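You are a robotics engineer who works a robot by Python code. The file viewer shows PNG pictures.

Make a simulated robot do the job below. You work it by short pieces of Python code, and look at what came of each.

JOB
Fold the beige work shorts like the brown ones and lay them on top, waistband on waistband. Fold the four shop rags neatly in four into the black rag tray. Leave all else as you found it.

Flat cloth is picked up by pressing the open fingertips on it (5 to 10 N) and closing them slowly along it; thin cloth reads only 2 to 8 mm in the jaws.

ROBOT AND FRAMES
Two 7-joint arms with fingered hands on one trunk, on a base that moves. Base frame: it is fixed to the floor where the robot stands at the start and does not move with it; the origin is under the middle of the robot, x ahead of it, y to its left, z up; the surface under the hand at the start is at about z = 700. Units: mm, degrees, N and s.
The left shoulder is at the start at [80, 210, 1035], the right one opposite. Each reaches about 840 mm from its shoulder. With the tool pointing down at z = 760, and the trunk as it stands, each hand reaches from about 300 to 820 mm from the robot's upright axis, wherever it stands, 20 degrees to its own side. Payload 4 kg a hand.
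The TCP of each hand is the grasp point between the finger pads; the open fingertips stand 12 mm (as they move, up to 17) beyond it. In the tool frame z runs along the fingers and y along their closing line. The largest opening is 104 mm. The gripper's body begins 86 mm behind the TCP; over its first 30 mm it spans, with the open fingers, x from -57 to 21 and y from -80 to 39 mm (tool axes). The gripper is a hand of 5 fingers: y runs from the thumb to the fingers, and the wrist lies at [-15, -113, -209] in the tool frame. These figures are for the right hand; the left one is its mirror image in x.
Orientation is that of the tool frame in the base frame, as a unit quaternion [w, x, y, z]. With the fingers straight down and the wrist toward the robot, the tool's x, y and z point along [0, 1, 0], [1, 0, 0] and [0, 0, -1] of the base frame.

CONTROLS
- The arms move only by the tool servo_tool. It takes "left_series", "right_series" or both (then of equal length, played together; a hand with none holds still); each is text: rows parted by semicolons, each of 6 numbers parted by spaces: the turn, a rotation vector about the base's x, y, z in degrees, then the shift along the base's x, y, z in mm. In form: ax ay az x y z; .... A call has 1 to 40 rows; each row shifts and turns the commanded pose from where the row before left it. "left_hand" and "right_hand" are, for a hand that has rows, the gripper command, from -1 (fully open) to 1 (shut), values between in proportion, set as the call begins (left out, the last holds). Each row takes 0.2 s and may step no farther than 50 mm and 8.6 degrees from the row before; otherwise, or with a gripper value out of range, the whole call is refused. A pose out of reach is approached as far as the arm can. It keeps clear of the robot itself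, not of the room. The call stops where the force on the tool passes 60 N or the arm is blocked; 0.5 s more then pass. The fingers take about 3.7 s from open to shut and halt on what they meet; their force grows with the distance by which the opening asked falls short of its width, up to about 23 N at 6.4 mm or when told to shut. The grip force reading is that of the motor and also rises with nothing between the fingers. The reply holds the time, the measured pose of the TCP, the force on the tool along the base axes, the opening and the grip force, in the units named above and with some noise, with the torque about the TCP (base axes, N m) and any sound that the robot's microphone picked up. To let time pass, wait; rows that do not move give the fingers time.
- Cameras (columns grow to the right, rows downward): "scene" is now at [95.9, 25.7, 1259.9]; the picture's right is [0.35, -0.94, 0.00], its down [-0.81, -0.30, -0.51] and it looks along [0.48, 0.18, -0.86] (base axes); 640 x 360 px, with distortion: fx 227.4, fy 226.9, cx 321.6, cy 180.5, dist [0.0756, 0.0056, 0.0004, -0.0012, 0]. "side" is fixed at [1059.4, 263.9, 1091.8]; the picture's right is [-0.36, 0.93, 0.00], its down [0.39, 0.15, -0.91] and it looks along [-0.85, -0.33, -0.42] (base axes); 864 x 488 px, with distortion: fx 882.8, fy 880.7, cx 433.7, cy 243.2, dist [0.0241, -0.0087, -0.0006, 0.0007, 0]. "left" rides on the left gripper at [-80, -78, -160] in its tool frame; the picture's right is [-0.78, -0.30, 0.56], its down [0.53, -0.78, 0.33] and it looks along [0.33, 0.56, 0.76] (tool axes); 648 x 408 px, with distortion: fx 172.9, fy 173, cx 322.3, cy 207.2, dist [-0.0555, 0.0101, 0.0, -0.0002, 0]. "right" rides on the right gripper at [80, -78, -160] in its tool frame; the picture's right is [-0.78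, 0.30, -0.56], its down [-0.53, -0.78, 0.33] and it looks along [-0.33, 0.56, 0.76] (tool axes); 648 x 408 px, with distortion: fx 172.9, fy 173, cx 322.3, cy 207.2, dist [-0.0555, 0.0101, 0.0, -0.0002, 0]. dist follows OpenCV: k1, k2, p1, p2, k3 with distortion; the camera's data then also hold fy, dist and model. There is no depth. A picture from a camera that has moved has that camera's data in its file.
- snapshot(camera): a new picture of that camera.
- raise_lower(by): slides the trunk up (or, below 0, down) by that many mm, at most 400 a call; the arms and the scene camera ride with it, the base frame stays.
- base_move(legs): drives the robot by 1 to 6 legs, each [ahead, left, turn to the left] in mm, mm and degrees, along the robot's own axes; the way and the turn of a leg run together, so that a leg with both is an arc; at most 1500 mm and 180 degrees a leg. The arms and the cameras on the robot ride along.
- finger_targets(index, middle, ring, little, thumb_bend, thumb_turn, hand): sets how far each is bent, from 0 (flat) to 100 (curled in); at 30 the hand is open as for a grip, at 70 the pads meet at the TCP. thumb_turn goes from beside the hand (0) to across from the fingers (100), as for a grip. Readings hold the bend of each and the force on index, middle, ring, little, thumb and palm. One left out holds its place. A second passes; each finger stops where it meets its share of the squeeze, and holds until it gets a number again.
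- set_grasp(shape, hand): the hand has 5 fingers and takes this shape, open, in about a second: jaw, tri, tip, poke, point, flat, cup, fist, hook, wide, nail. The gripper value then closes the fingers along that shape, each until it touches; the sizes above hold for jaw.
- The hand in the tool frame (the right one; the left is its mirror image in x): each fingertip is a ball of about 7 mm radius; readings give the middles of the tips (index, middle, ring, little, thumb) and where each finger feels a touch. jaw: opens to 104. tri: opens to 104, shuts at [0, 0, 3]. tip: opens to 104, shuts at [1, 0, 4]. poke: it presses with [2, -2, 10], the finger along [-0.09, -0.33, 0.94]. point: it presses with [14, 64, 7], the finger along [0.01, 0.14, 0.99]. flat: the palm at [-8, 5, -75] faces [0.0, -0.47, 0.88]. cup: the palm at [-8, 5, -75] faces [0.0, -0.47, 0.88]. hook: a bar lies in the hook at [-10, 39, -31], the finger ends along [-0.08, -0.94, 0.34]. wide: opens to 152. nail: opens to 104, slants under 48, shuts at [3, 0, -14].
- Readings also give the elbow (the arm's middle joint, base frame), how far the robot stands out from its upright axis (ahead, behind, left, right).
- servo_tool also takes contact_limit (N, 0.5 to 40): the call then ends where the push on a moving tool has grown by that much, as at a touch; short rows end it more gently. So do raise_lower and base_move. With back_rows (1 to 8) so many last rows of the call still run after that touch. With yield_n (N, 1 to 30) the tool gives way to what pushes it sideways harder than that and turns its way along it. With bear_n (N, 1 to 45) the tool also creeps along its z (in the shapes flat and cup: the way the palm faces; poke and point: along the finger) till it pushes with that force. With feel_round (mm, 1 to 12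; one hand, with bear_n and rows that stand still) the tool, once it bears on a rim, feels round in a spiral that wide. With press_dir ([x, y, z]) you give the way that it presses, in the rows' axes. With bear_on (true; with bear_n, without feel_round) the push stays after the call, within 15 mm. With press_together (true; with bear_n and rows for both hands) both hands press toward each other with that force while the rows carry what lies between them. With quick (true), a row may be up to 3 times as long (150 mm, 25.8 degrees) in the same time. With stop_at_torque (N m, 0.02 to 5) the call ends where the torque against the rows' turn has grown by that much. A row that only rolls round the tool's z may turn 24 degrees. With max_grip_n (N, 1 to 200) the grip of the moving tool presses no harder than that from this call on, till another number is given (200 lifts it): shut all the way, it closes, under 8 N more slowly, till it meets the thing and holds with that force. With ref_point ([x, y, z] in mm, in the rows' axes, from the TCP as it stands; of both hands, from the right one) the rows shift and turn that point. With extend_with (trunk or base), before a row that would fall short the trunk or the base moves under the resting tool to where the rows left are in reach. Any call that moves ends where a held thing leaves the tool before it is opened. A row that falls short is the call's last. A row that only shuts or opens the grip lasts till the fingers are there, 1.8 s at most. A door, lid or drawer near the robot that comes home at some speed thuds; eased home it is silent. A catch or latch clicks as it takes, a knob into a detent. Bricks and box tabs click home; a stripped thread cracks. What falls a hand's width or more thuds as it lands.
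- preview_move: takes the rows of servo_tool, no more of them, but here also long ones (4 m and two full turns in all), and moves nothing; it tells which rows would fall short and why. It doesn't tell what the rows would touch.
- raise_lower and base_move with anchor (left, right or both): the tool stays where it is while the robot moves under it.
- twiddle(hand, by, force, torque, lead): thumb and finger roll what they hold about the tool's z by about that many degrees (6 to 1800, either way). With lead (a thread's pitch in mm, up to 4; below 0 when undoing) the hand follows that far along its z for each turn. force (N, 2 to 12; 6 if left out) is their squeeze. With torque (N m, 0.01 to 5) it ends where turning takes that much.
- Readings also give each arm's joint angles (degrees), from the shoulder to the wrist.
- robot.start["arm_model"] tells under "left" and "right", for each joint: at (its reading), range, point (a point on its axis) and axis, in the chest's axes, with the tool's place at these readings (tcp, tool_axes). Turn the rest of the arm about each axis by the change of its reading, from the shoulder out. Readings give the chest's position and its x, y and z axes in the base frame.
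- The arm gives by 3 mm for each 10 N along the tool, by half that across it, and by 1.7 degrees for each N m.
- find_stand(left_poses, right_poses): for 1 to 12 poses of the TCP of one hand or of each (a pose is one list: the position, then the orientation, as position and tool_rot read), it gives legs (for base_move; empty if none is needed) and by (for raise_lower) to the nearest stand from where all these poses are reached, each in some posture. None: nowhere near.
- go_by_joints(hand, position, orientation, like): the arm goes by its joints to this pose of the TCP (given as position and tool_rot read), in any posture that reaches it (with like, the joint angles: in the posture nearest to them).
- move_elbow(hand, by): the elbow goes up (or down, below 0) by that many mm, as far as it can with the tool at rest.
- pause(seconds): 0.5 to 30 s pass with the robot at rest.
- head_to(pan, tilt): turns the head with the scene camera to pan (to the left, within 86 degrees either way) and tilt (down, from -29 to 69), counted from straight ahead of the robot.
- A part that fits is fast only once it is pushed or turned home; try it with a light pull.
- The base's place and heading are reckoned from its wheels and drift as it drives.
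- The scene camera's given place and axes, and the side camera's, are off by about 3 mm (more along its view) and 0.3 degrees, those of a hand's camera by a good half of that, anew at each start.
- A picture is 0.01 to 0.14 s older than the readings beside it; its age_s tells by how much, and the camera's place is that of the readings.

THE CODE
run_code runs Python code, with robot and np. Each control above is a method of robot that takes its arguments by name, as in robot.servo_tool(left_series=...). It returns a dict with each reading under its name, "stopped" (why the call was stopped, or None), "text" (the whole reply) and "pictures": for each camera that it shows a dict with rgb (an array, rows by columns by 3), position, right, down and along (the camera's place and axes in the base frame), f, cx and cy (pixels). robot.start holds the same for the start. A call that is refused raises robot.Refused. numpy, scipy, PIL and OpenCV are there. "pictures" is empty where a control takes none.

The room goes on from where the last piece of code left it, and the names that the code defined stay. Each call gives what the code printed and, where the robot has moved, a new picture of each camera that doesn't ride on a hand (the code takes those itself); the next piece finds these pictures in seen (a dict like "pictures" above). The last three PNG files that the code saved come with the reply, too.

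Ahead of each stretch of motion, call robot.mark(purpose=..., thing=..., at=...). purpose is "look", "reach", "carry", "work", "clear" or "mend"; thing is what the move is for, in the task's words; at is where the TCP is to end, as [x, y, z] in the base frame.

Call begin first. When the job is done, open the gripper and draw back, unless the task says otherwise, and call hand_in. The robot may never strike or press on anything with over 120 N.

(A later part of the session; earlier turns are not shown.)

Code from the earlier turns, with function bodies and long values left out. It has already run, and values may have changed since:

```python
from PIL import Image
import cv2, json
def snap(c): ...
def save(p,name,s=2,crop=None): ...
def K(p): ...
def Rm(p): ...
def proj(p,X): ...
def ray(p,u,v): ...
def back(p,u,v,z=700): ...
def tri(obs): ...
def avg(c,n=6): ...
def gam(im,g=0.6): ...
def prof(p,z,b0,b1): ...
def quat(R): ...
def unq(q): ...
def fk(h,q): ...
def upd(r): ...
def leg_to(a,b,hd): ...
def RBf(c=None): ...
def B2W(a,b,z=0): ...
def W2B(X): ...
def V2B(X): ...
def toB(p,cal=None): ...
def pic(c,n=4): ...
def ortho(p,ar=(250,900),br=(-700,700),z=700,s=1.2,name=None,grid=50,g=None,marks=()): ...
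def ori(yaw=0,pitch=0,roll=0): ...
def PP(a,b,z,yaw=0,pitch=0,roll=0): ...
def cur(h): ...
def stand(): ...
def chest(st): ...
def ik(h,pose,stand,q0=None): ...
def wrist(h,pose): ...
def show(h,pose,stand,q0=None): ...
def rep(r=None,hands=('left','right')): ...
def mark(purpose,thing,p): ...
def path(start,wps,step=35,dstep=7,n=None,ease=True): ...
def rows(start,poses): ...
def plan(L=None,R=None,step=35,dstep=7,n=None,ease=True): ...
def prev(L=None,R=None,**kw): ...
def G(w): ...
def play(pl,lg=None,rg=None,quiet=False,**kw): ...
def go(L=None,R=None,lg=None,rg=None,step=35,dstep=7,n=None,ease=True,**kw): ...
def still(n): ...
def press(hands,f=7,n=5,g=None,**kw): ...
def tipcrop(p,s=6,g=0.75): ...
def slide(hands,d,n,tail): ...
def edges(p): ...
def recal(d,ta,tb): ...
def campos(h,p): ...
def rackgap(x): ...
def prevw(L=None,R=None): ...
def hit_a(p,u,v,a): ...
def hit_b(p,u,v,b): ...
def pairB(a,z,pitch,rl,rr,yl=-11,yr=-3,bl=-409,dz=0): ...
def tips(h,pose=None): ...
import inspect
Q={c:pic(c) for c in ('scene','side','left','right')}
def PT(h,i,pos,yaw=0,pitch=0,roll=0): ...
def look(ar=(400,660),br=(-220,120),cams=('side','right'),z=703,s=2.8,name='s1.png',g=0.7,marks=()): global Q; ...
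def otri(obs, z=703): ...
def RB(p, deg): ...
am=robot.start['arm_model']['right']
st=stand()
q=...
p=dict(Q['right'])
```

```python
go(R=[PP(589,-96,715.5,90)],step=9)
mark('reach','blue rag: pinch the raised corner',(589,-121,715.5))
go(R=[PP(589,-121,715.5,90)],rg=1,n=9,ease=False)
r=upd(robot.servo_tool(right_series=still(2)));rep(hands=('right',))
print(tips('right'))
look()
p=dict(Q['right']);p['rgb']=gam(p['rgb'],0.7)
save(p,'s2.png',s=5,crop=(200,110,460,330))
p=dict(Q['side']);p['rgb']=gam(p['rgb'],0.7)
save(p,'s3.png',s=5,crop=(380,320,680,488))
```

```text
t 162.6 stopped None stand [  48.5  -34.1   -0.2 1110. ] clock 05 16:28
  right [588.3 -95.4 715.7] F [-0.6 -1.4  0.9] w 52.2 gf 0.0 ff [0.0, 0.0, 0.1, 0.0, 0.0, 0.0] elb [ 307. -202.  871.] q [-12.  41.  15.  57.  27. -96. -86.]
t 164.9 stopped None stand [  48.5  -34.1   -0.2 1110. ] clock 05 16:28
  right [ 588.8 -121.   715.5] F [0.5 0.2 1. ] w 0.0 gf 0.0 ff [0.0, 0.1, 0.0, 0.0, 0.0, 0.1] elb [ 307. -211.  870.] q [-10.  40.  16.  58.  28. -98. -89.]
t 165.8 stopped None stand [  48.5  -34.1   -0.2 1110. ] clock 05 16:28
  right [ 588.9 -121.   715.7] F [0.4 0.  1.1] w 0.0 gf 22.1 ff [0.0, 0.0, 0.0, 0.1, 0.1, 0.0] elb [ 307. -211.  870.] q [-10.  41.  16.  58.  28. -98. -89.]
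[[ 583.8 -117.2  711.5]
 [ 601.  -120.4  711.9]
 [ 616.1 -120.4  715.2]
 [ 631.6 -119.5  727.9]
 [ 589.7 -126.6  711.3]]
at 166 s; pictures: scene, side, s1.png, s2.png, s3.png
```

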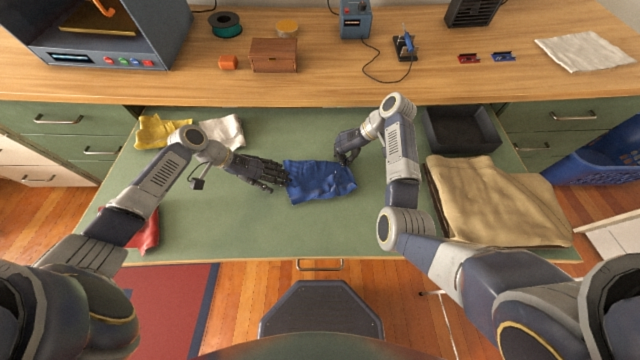

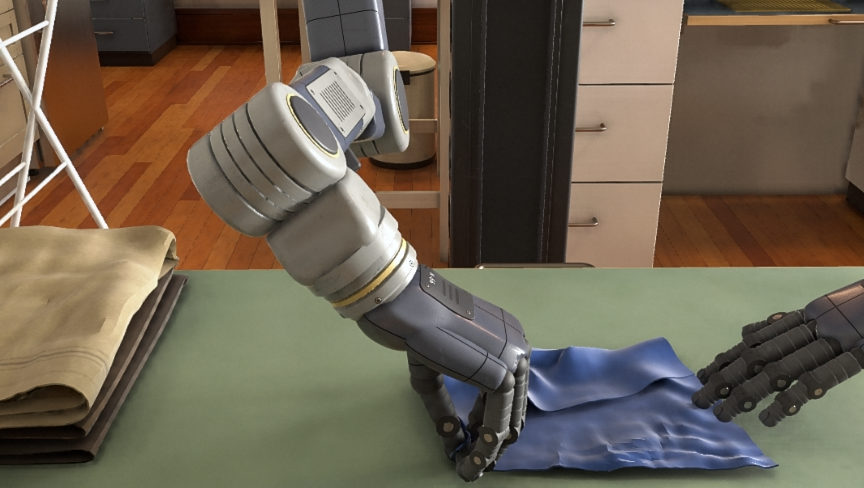

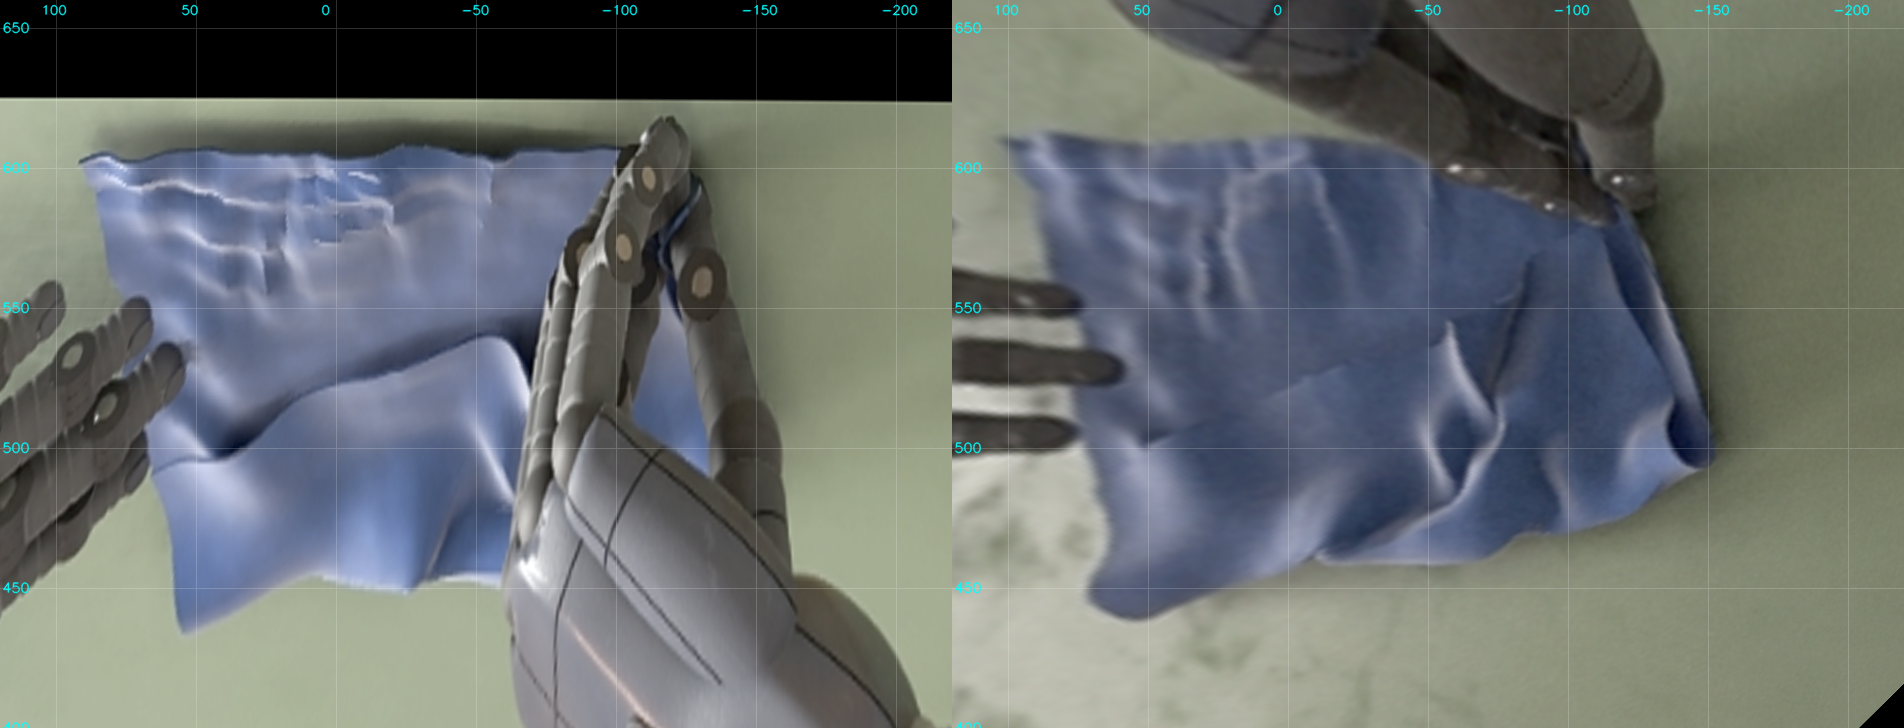

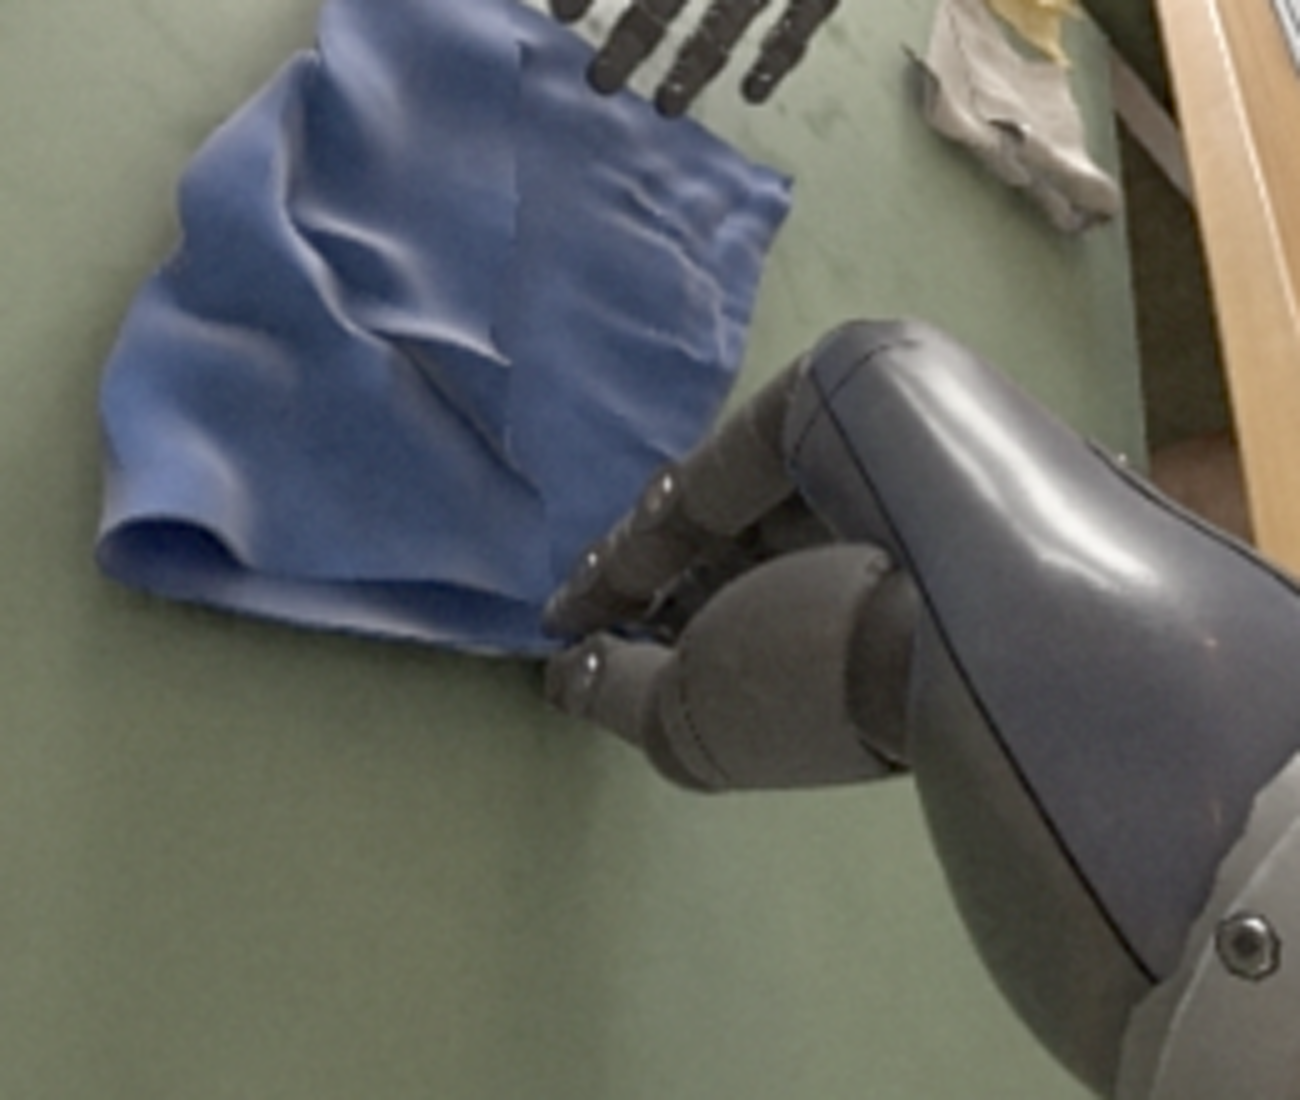

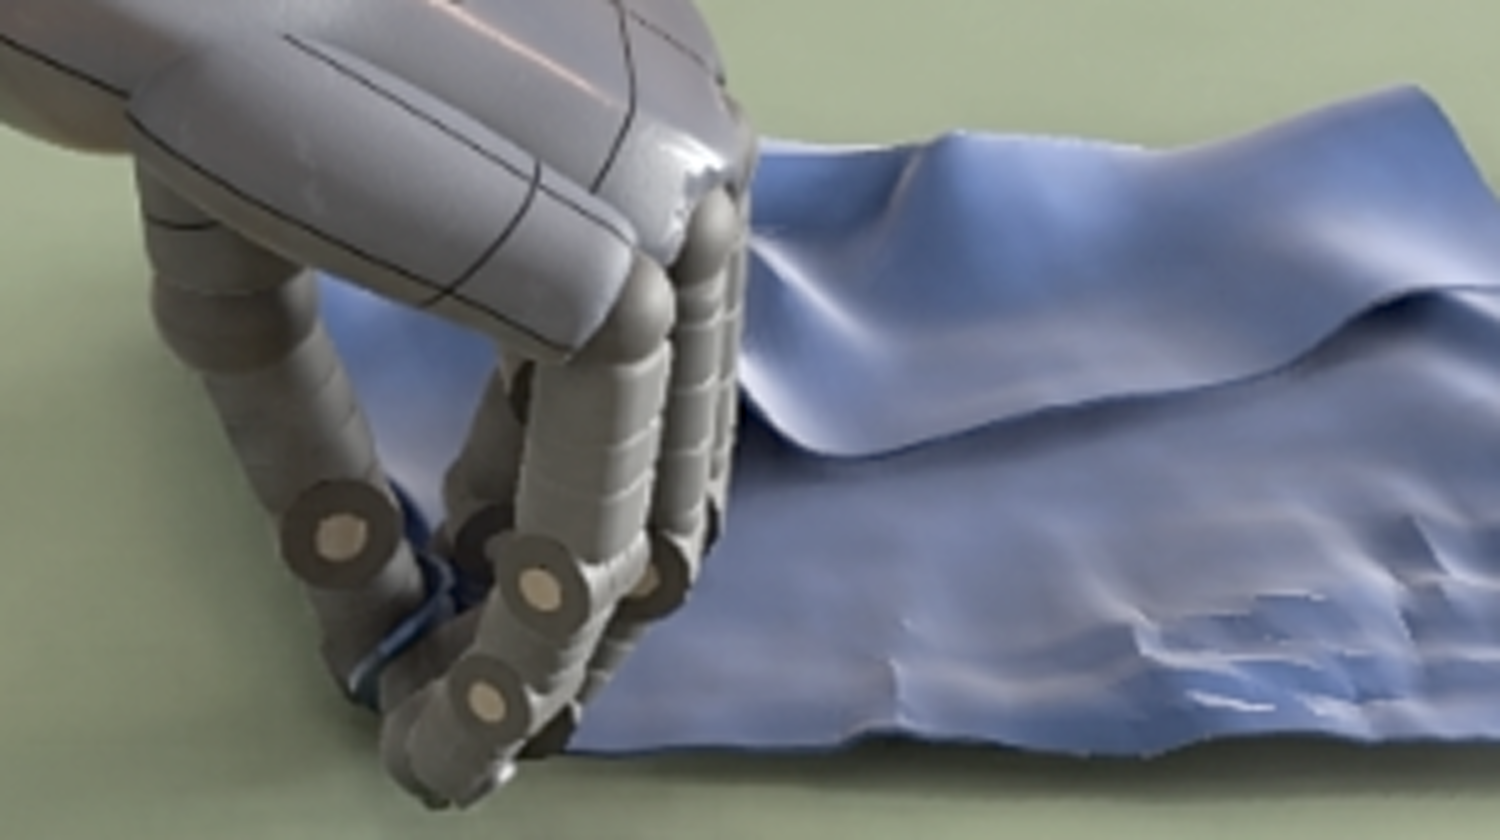

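```python
mark('reach','blue rag: far left corner',(572,64,714))
go(L=[PP(522,155,712,-80),PP(550,105,738,-40),PP(571,64,738,0)],step=25)
r=upd(robot.set_grasp(shape='jaw',hand='left'));rep(hands=('left',))
look(cams=('side','left'),br=(-180,160))
```

```text
t 169.4 stopped None stand [  48.5  -34.1   -0.2 1110.1] clock 05 16:29
  left [571.2  64.8 735.8] F [1.2 1.3 0.7] w 0.0 gf 0.1 ff [0.0, 0.0, 0.0, 0.1, 0.1, 0.1] elb [257. 282. 859.] q [ 35.  34. -71.  95.   9. -78.  42.]
t 170.3 stopped None stand [  48.5  -34.1   -0.2 1110.1] clock 05 16:29
  left [570.9  64.7 736. ] F [0.9 1.5 1. ] w 97.8 gf 0.0 ff [0.0, 0.0, 0.0, 0.0, 0.1, 0.1] elb [257. 282. 859.] q [ 35.  34. -71.  95.  10. -77.  42.]
at 170 s; pictures: scene, side, s1.png
```

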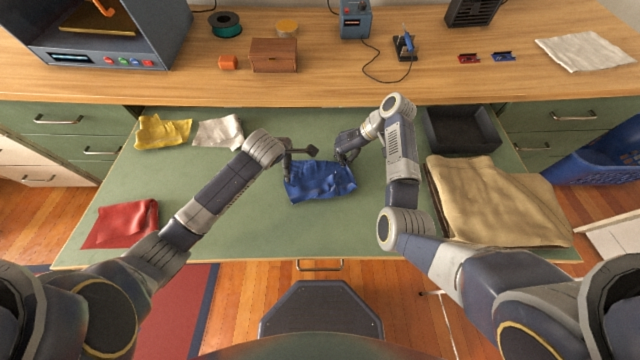

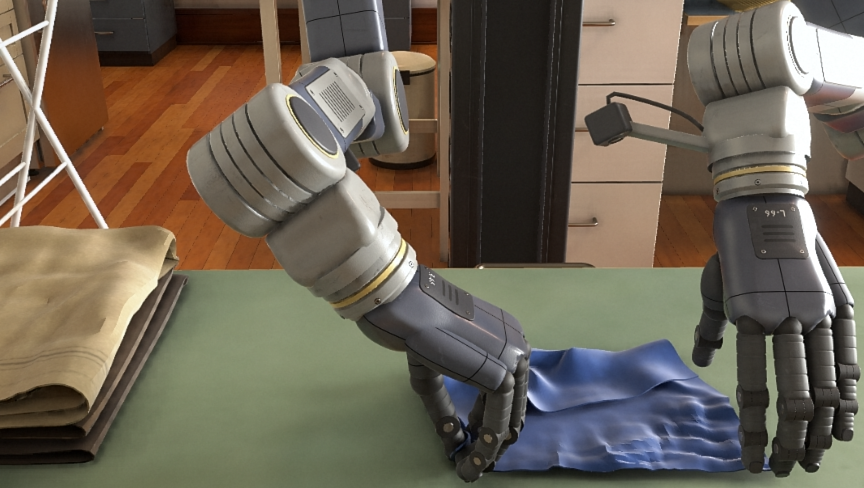

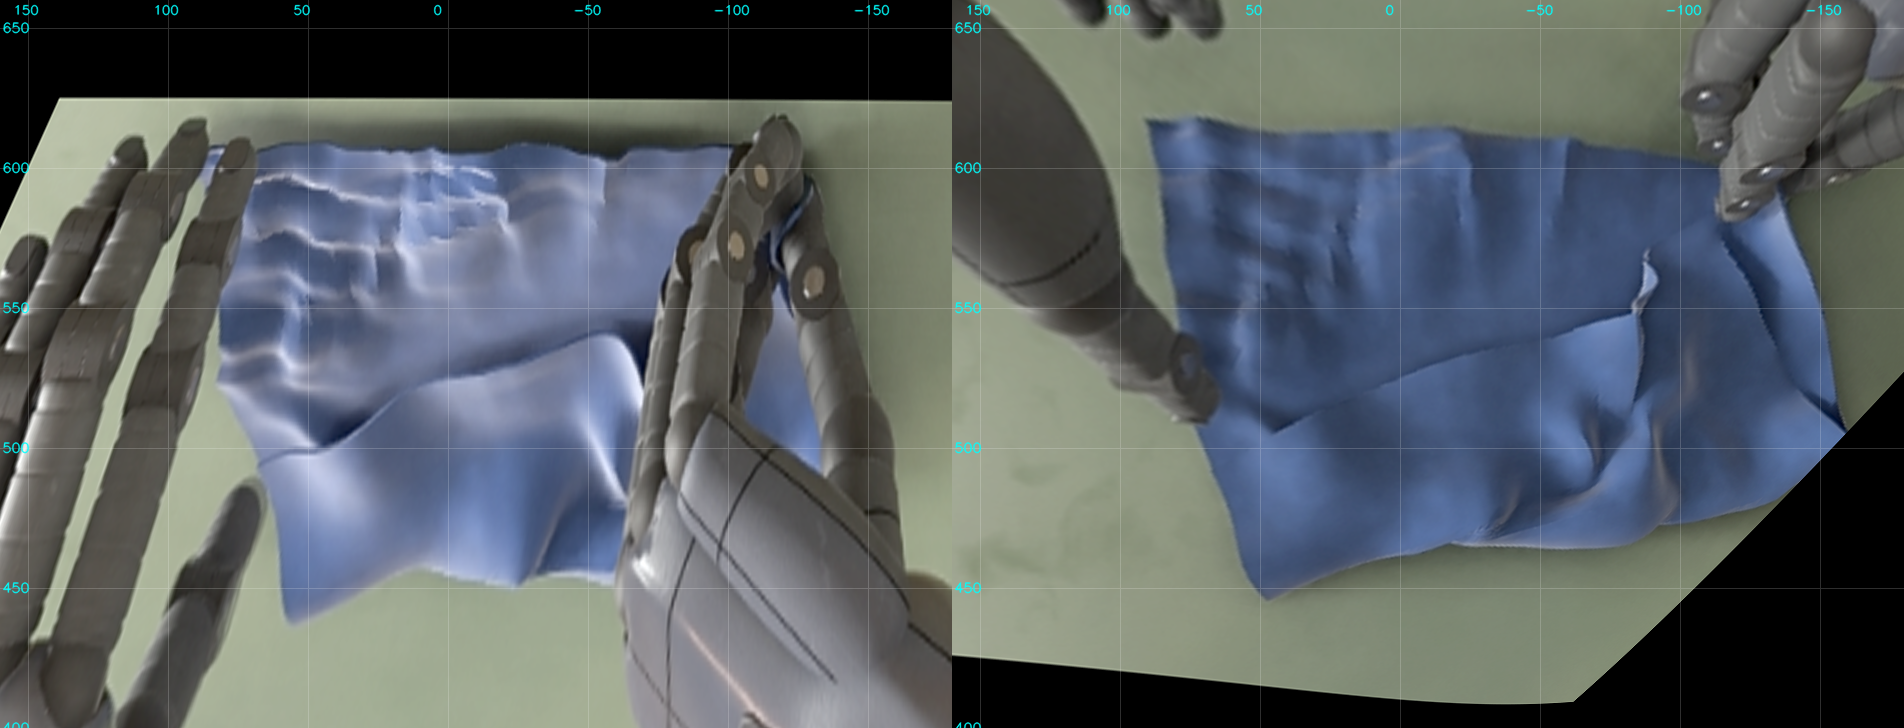

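```python
go(L=[PP(573,66,714.5,0)],lg=G(46),n=9)
print(tips('left'))
press(['left'],8,3)
print(tips('left'))
press(['left'],8,3,g=1)
print(tips('left'))
look(cams=('side','left'),br=(-180,160))
p=dict(Q['left']);p['rgb']=gam(p['rgb'],0.7)
save(p,'s2.png',s=5,crop=(190,110,450,330))
```

```text
t 174.6 stopped None stand [  48.5  -34.1   -0.2 1109.7] clock 05 16:29
  left [572.9  66.2 714.1] F [0.9 0.4 2.9] w 45.4 gf 0.0 ff [0.1, 0.1, 0.0, 0.0, 0.0, 0.0] elb [245. 282. 853.] q [ 37.  32. -74.  93.   7. -72.  43.]
[[602.6  59.8 710.6]
 [603.1  77.3 710.9]
 [604.1  94.7 713.8]
 [605.  108.9 725.6]
 [541.6  66.9 710.7]]
t 175.7 stopped None stand [  48.6  -34.2   -0.2 1109.8] clock 05 16:29
  left [572.8  66.  712.8] F [1.3 0.1 7.1] w 45.4 gf 0.2 ff [0.0, 0.0, 0.0, 0.0, 0.0, 0.0] elb [243. 281. 852.] q [ 37.  32. -74.  92.   6. -72.  43.]
[[602.5  59.6 709.4]
 [602.5  76.9 709.6]
 [604.   94.5 712.7]
 [604.8 108.8 724.4]
 [541.5  66.8 709.2]]
t 178.8 stopped None stand [  48.5  -34.1   -0.2 1109.7] clock 05 16:30
  left [573.5  66.5 713.1] F [1.2 0.8 7.2] w 0.0 gf 22.6 ff [0.1, 0.0, 0.0, 0.0, 0.1, 0.0] elb [243. 281. 852.] q [ 37.  32. -74.  92.   7. -72.  43.]
[[579.8  58.4 708.3]
 [571.5  77.3 710.2]
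 [573.3  93.7 711.9]
 [574.6 109.8 724.9]
 [572.4  65.8 710.6]]
at 179 s; pictures: scene, side, s1.png, s2.png
```

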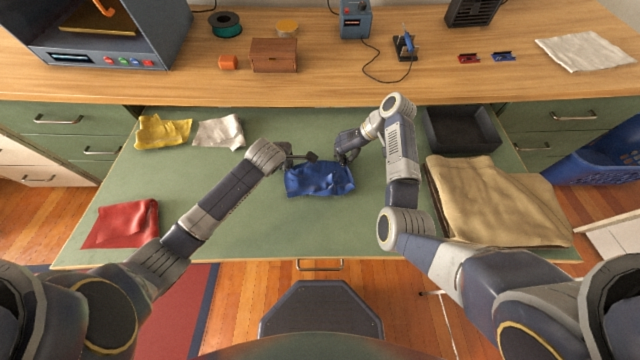

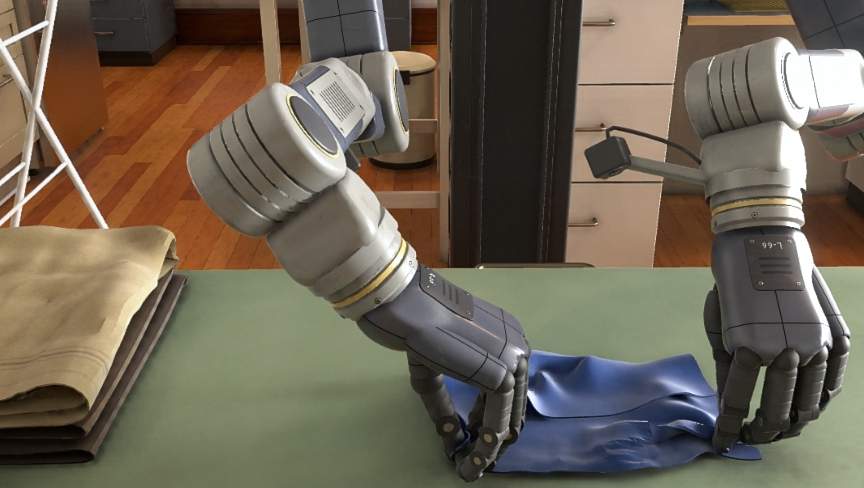

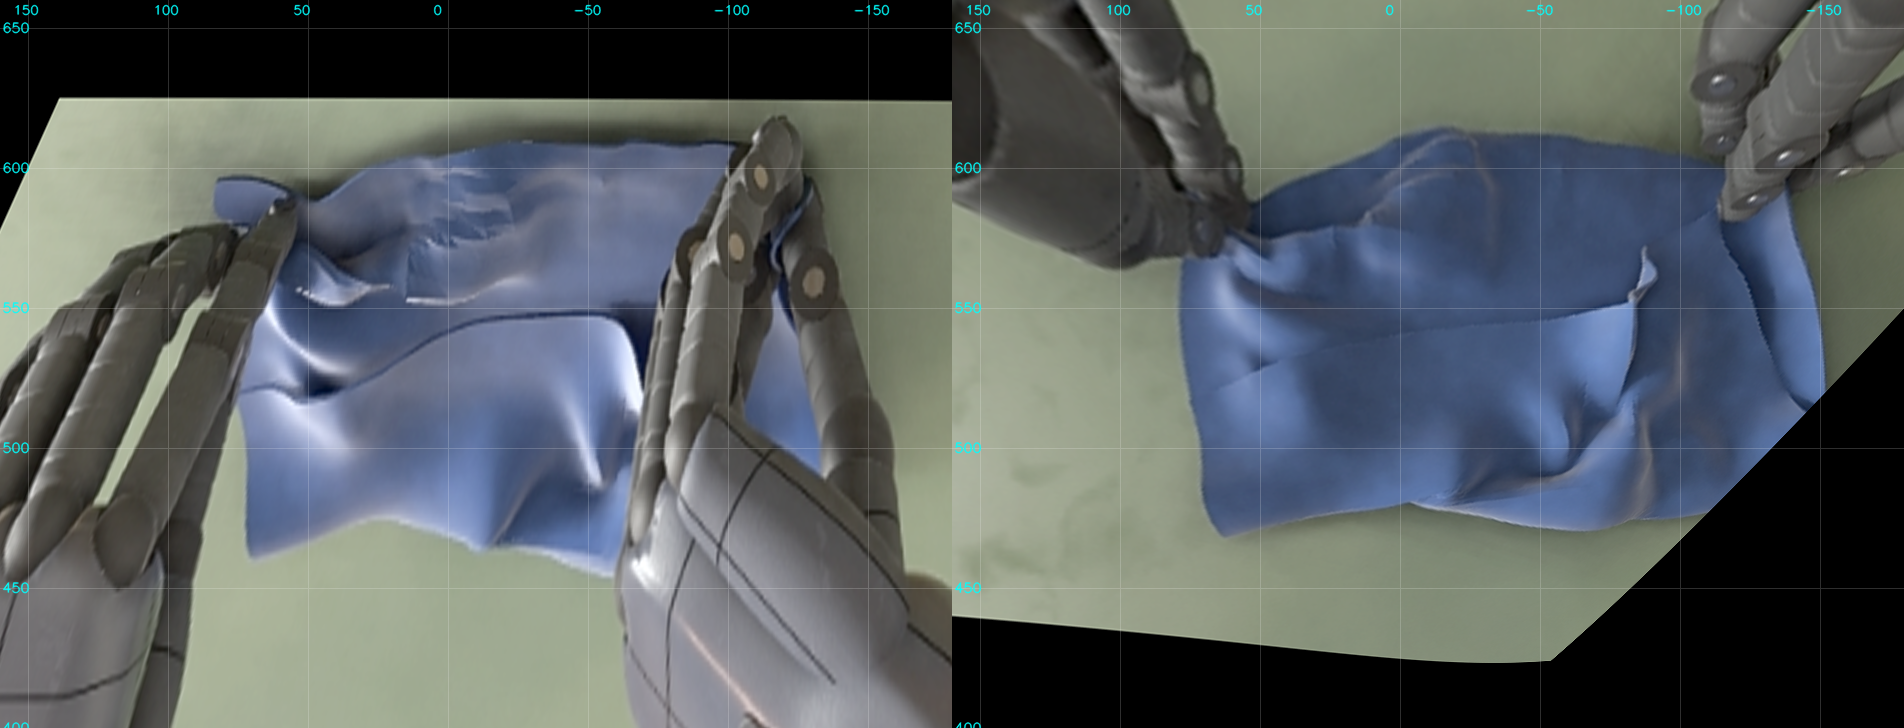

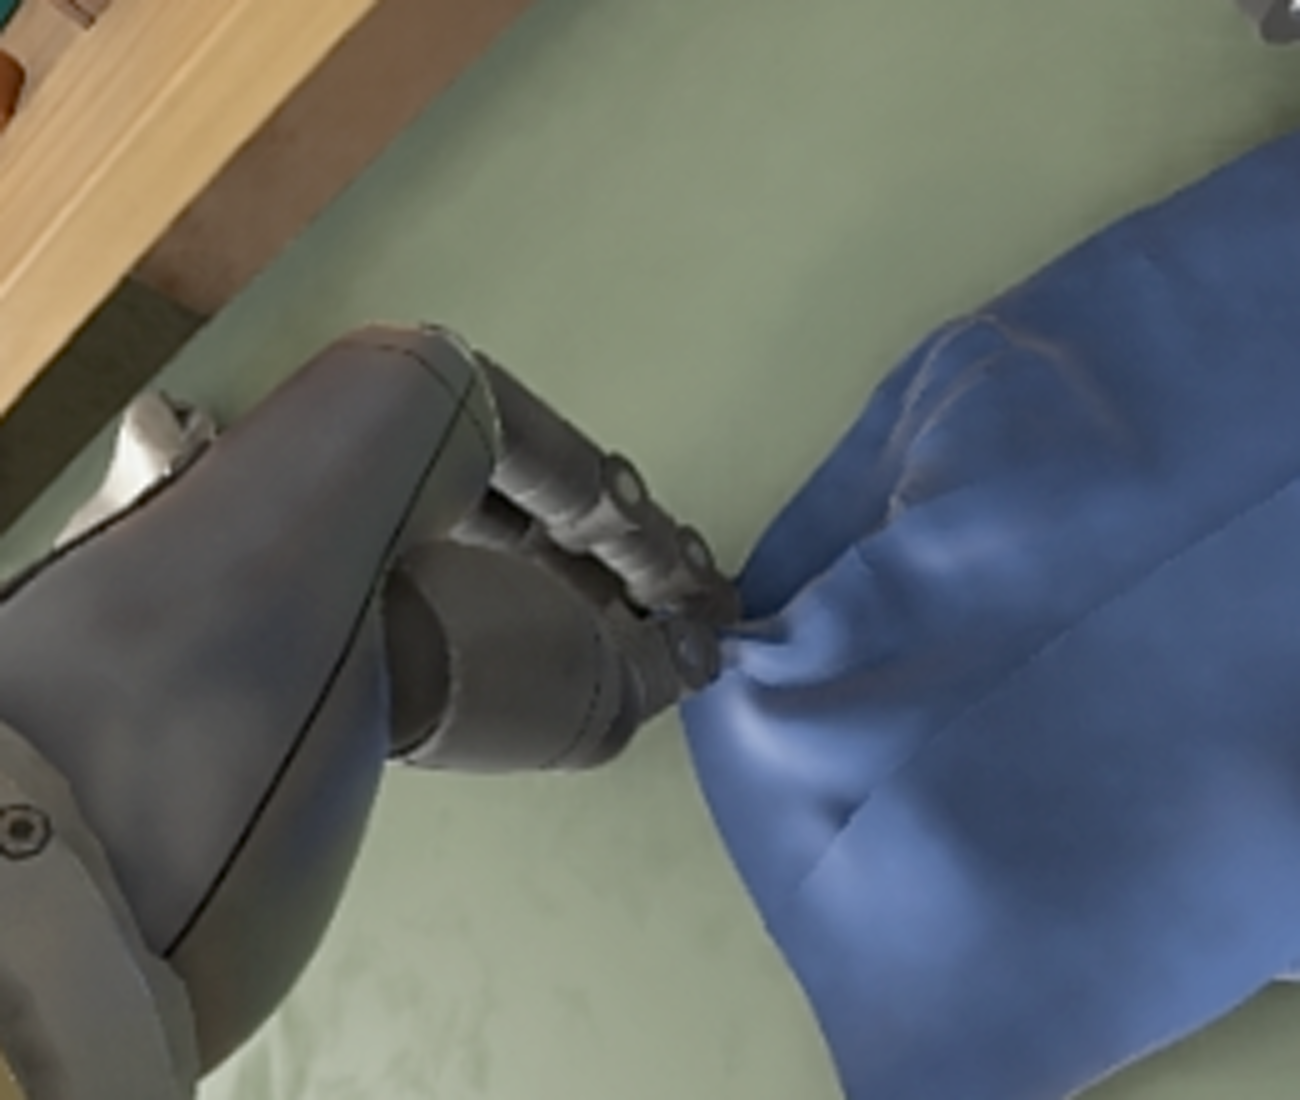

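```python
mark('work','blue rag: lift by two corners to open it out',(480,-128,962))
L=[PP(568,66,745,0,3),PP(515,66,830,0,22),PP(480,66,922,0,35)]
R=[PP(580,-125,752,90,3),PP(522,-128,858,90,22),PP(480,-128,962,90,35)]
go(L=L,R=R,step=22)
Q={c:pic(c) for c in ('side','left','right','scene')}
save(Q['side'],'s1.png',s=2)
Image.fromarray(np.hstack([gam(Q['left']['rgb'],0.7),gam(Q['right']['rgb'],0.7)])).resize((1944,612)).save('s2.png')
```

```text
t 182.3 stopped None stand [  48.5  -34.1   -0.2 1109.7] clock 05 16:30
  left [479.5  65.6 920.3] F [ 2.6 -0.2  1. ] w 0.0 gf 23.6 ff [0.1, 0.1, 0.1, 0.0, 0.0, 0.1] elb [159. 281. 830.] q [  66.   20. -110.  137.  -34.  -79.   44.]
  right [ 480.4 -128.1  962.1] F [-0.6  0.2 -1.2] w 0.0 gf 23.1 ff [0.1, 0.0, 0.1, 0.1, 0.0, 0.0] elb [ 287. -257.  854.] q [   3.   36.   -5.  125.   44. -115.  -65.]
at 183 s; pictures: scene, side, s1.png, s2.png
```

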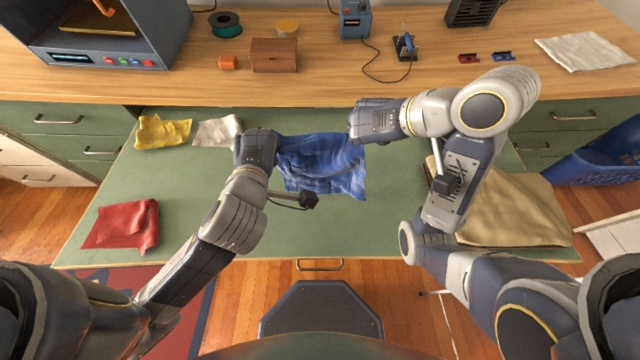

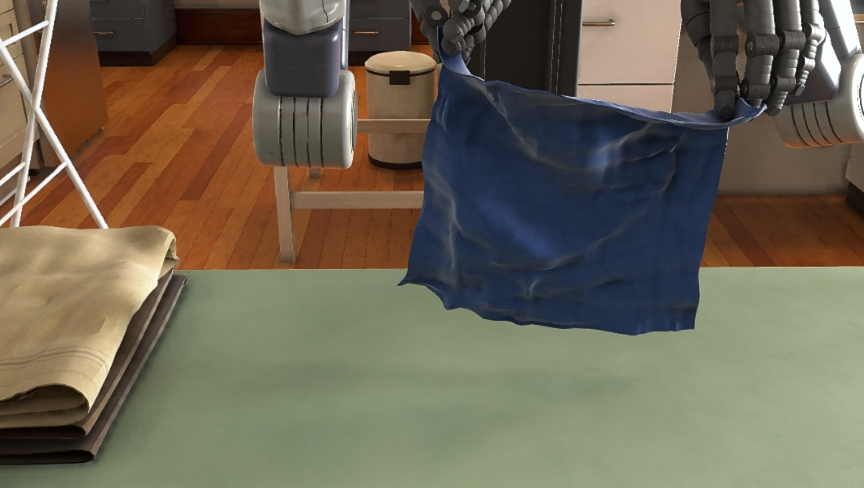

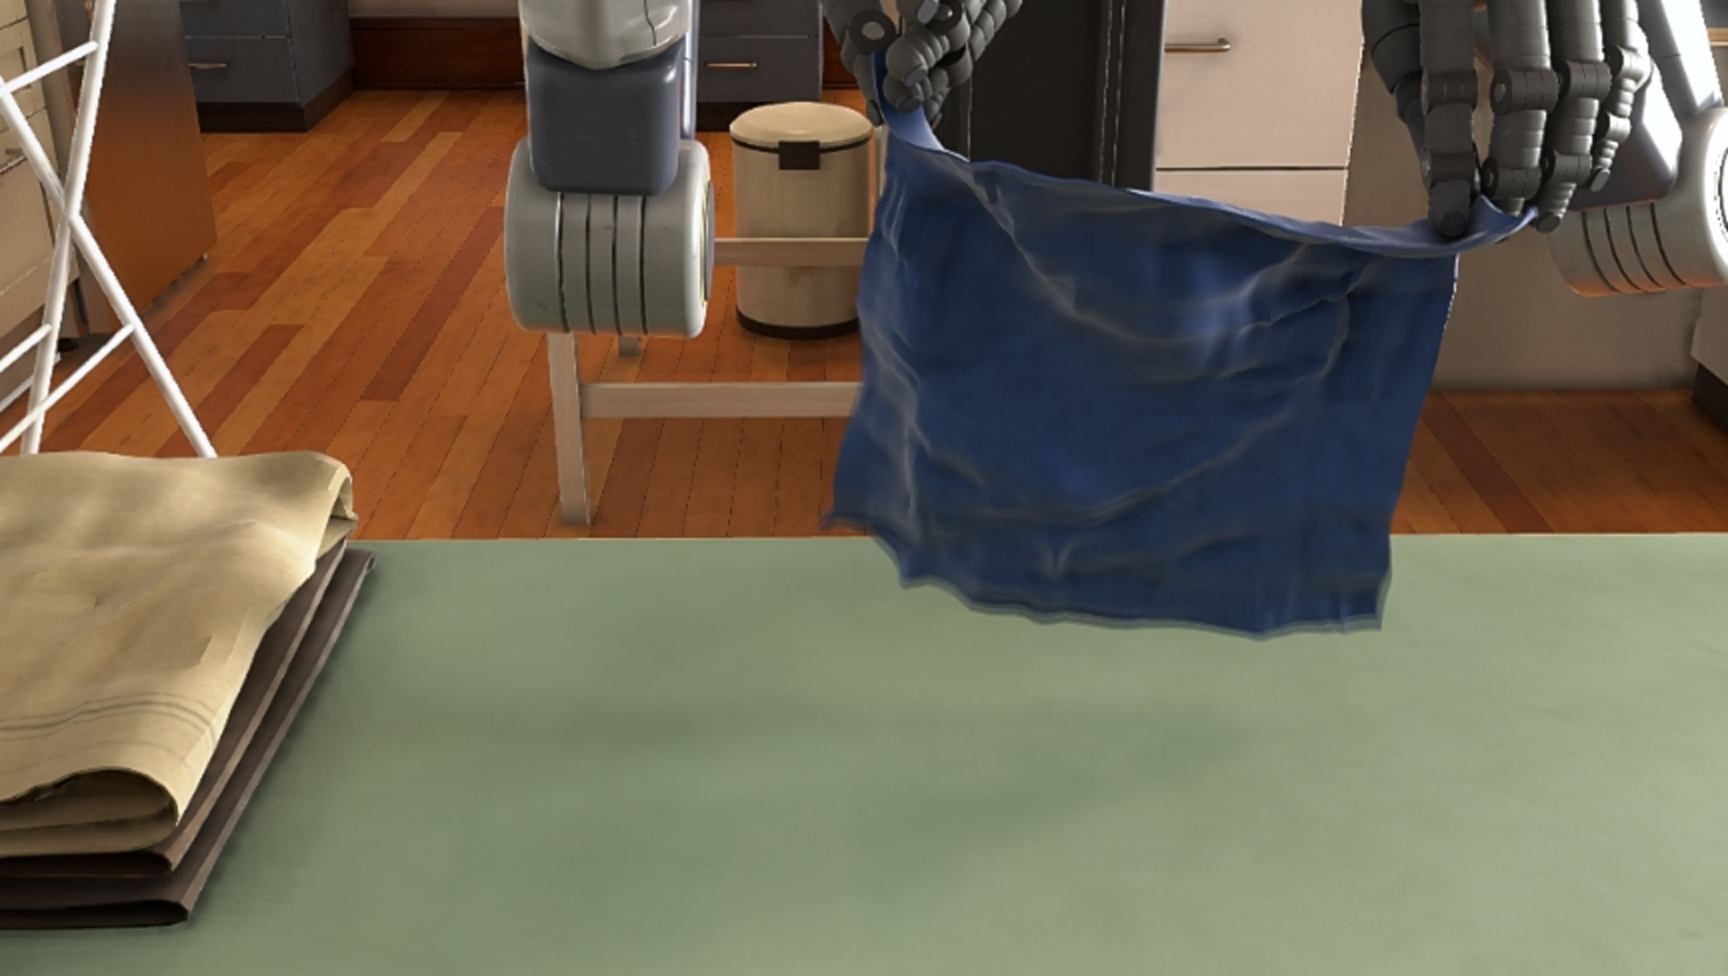

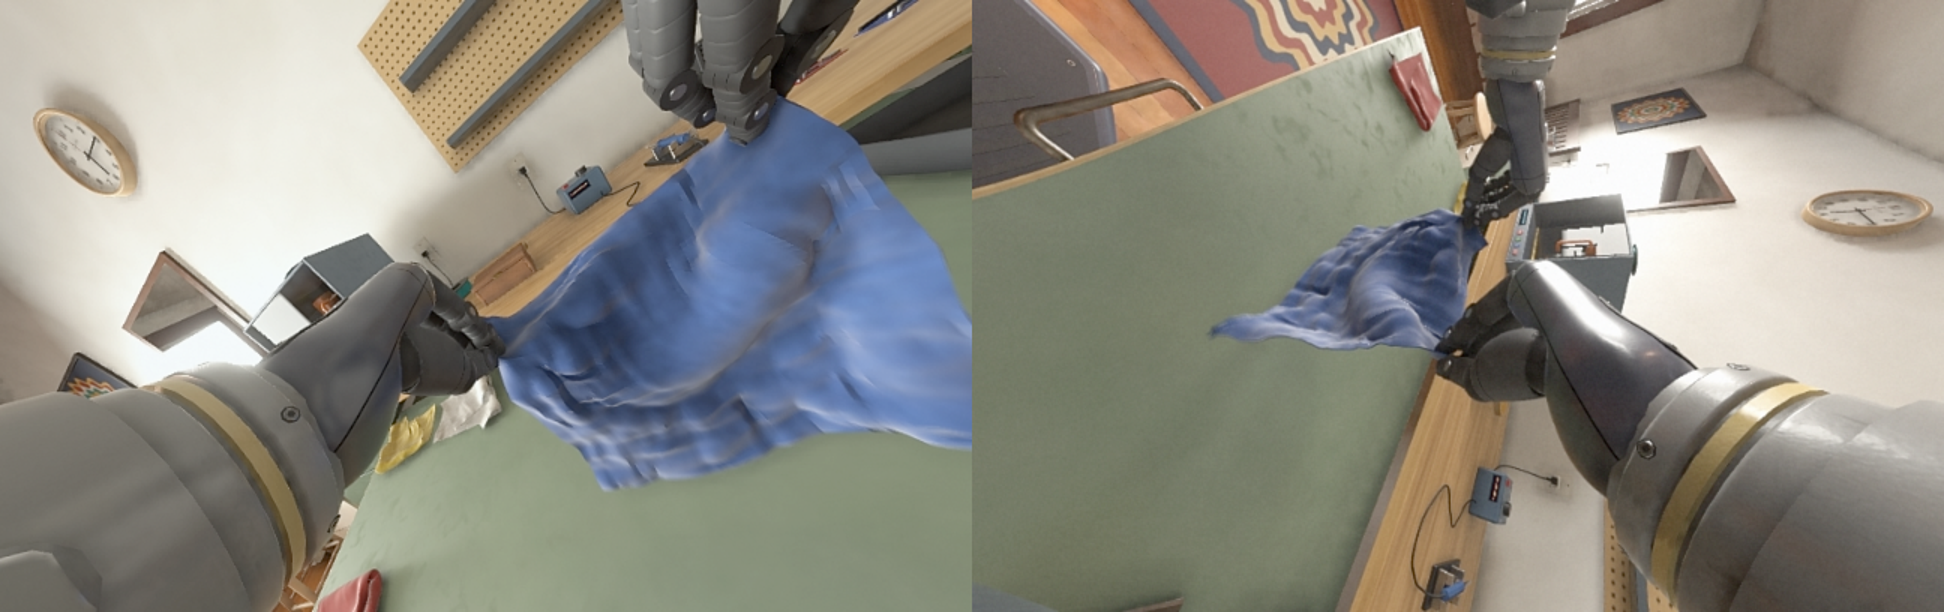

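```python
Q={c:pic(c,1) for c in ('side','left','right','scene')}
for c in Q: Q[c]['g']=gam(Q[c]['rgb'],0.7)
save(Q['side']['g'],'s1.png',s=4,crop=(380,20,800,360))
save(Q['scene']['g'],'s2.png',s=8,crop=(250,110,400,220))
a=cv2.resize(Q['left']['g'][30:360,300:648],None,fx=3,fy=3,interpolation=cv2.INTER_CUBIC)
b=cv2.resize(Q['right']['g'][30:360,100:400],None,fx=3,fy=3,interpolation=cv2.INTER_CUBIC)
Image.fromarray(np.hstack([a,b])).save('s3.png')
```

```text
at 185 s; pictures: s1.png, s2.png, s3.png
```

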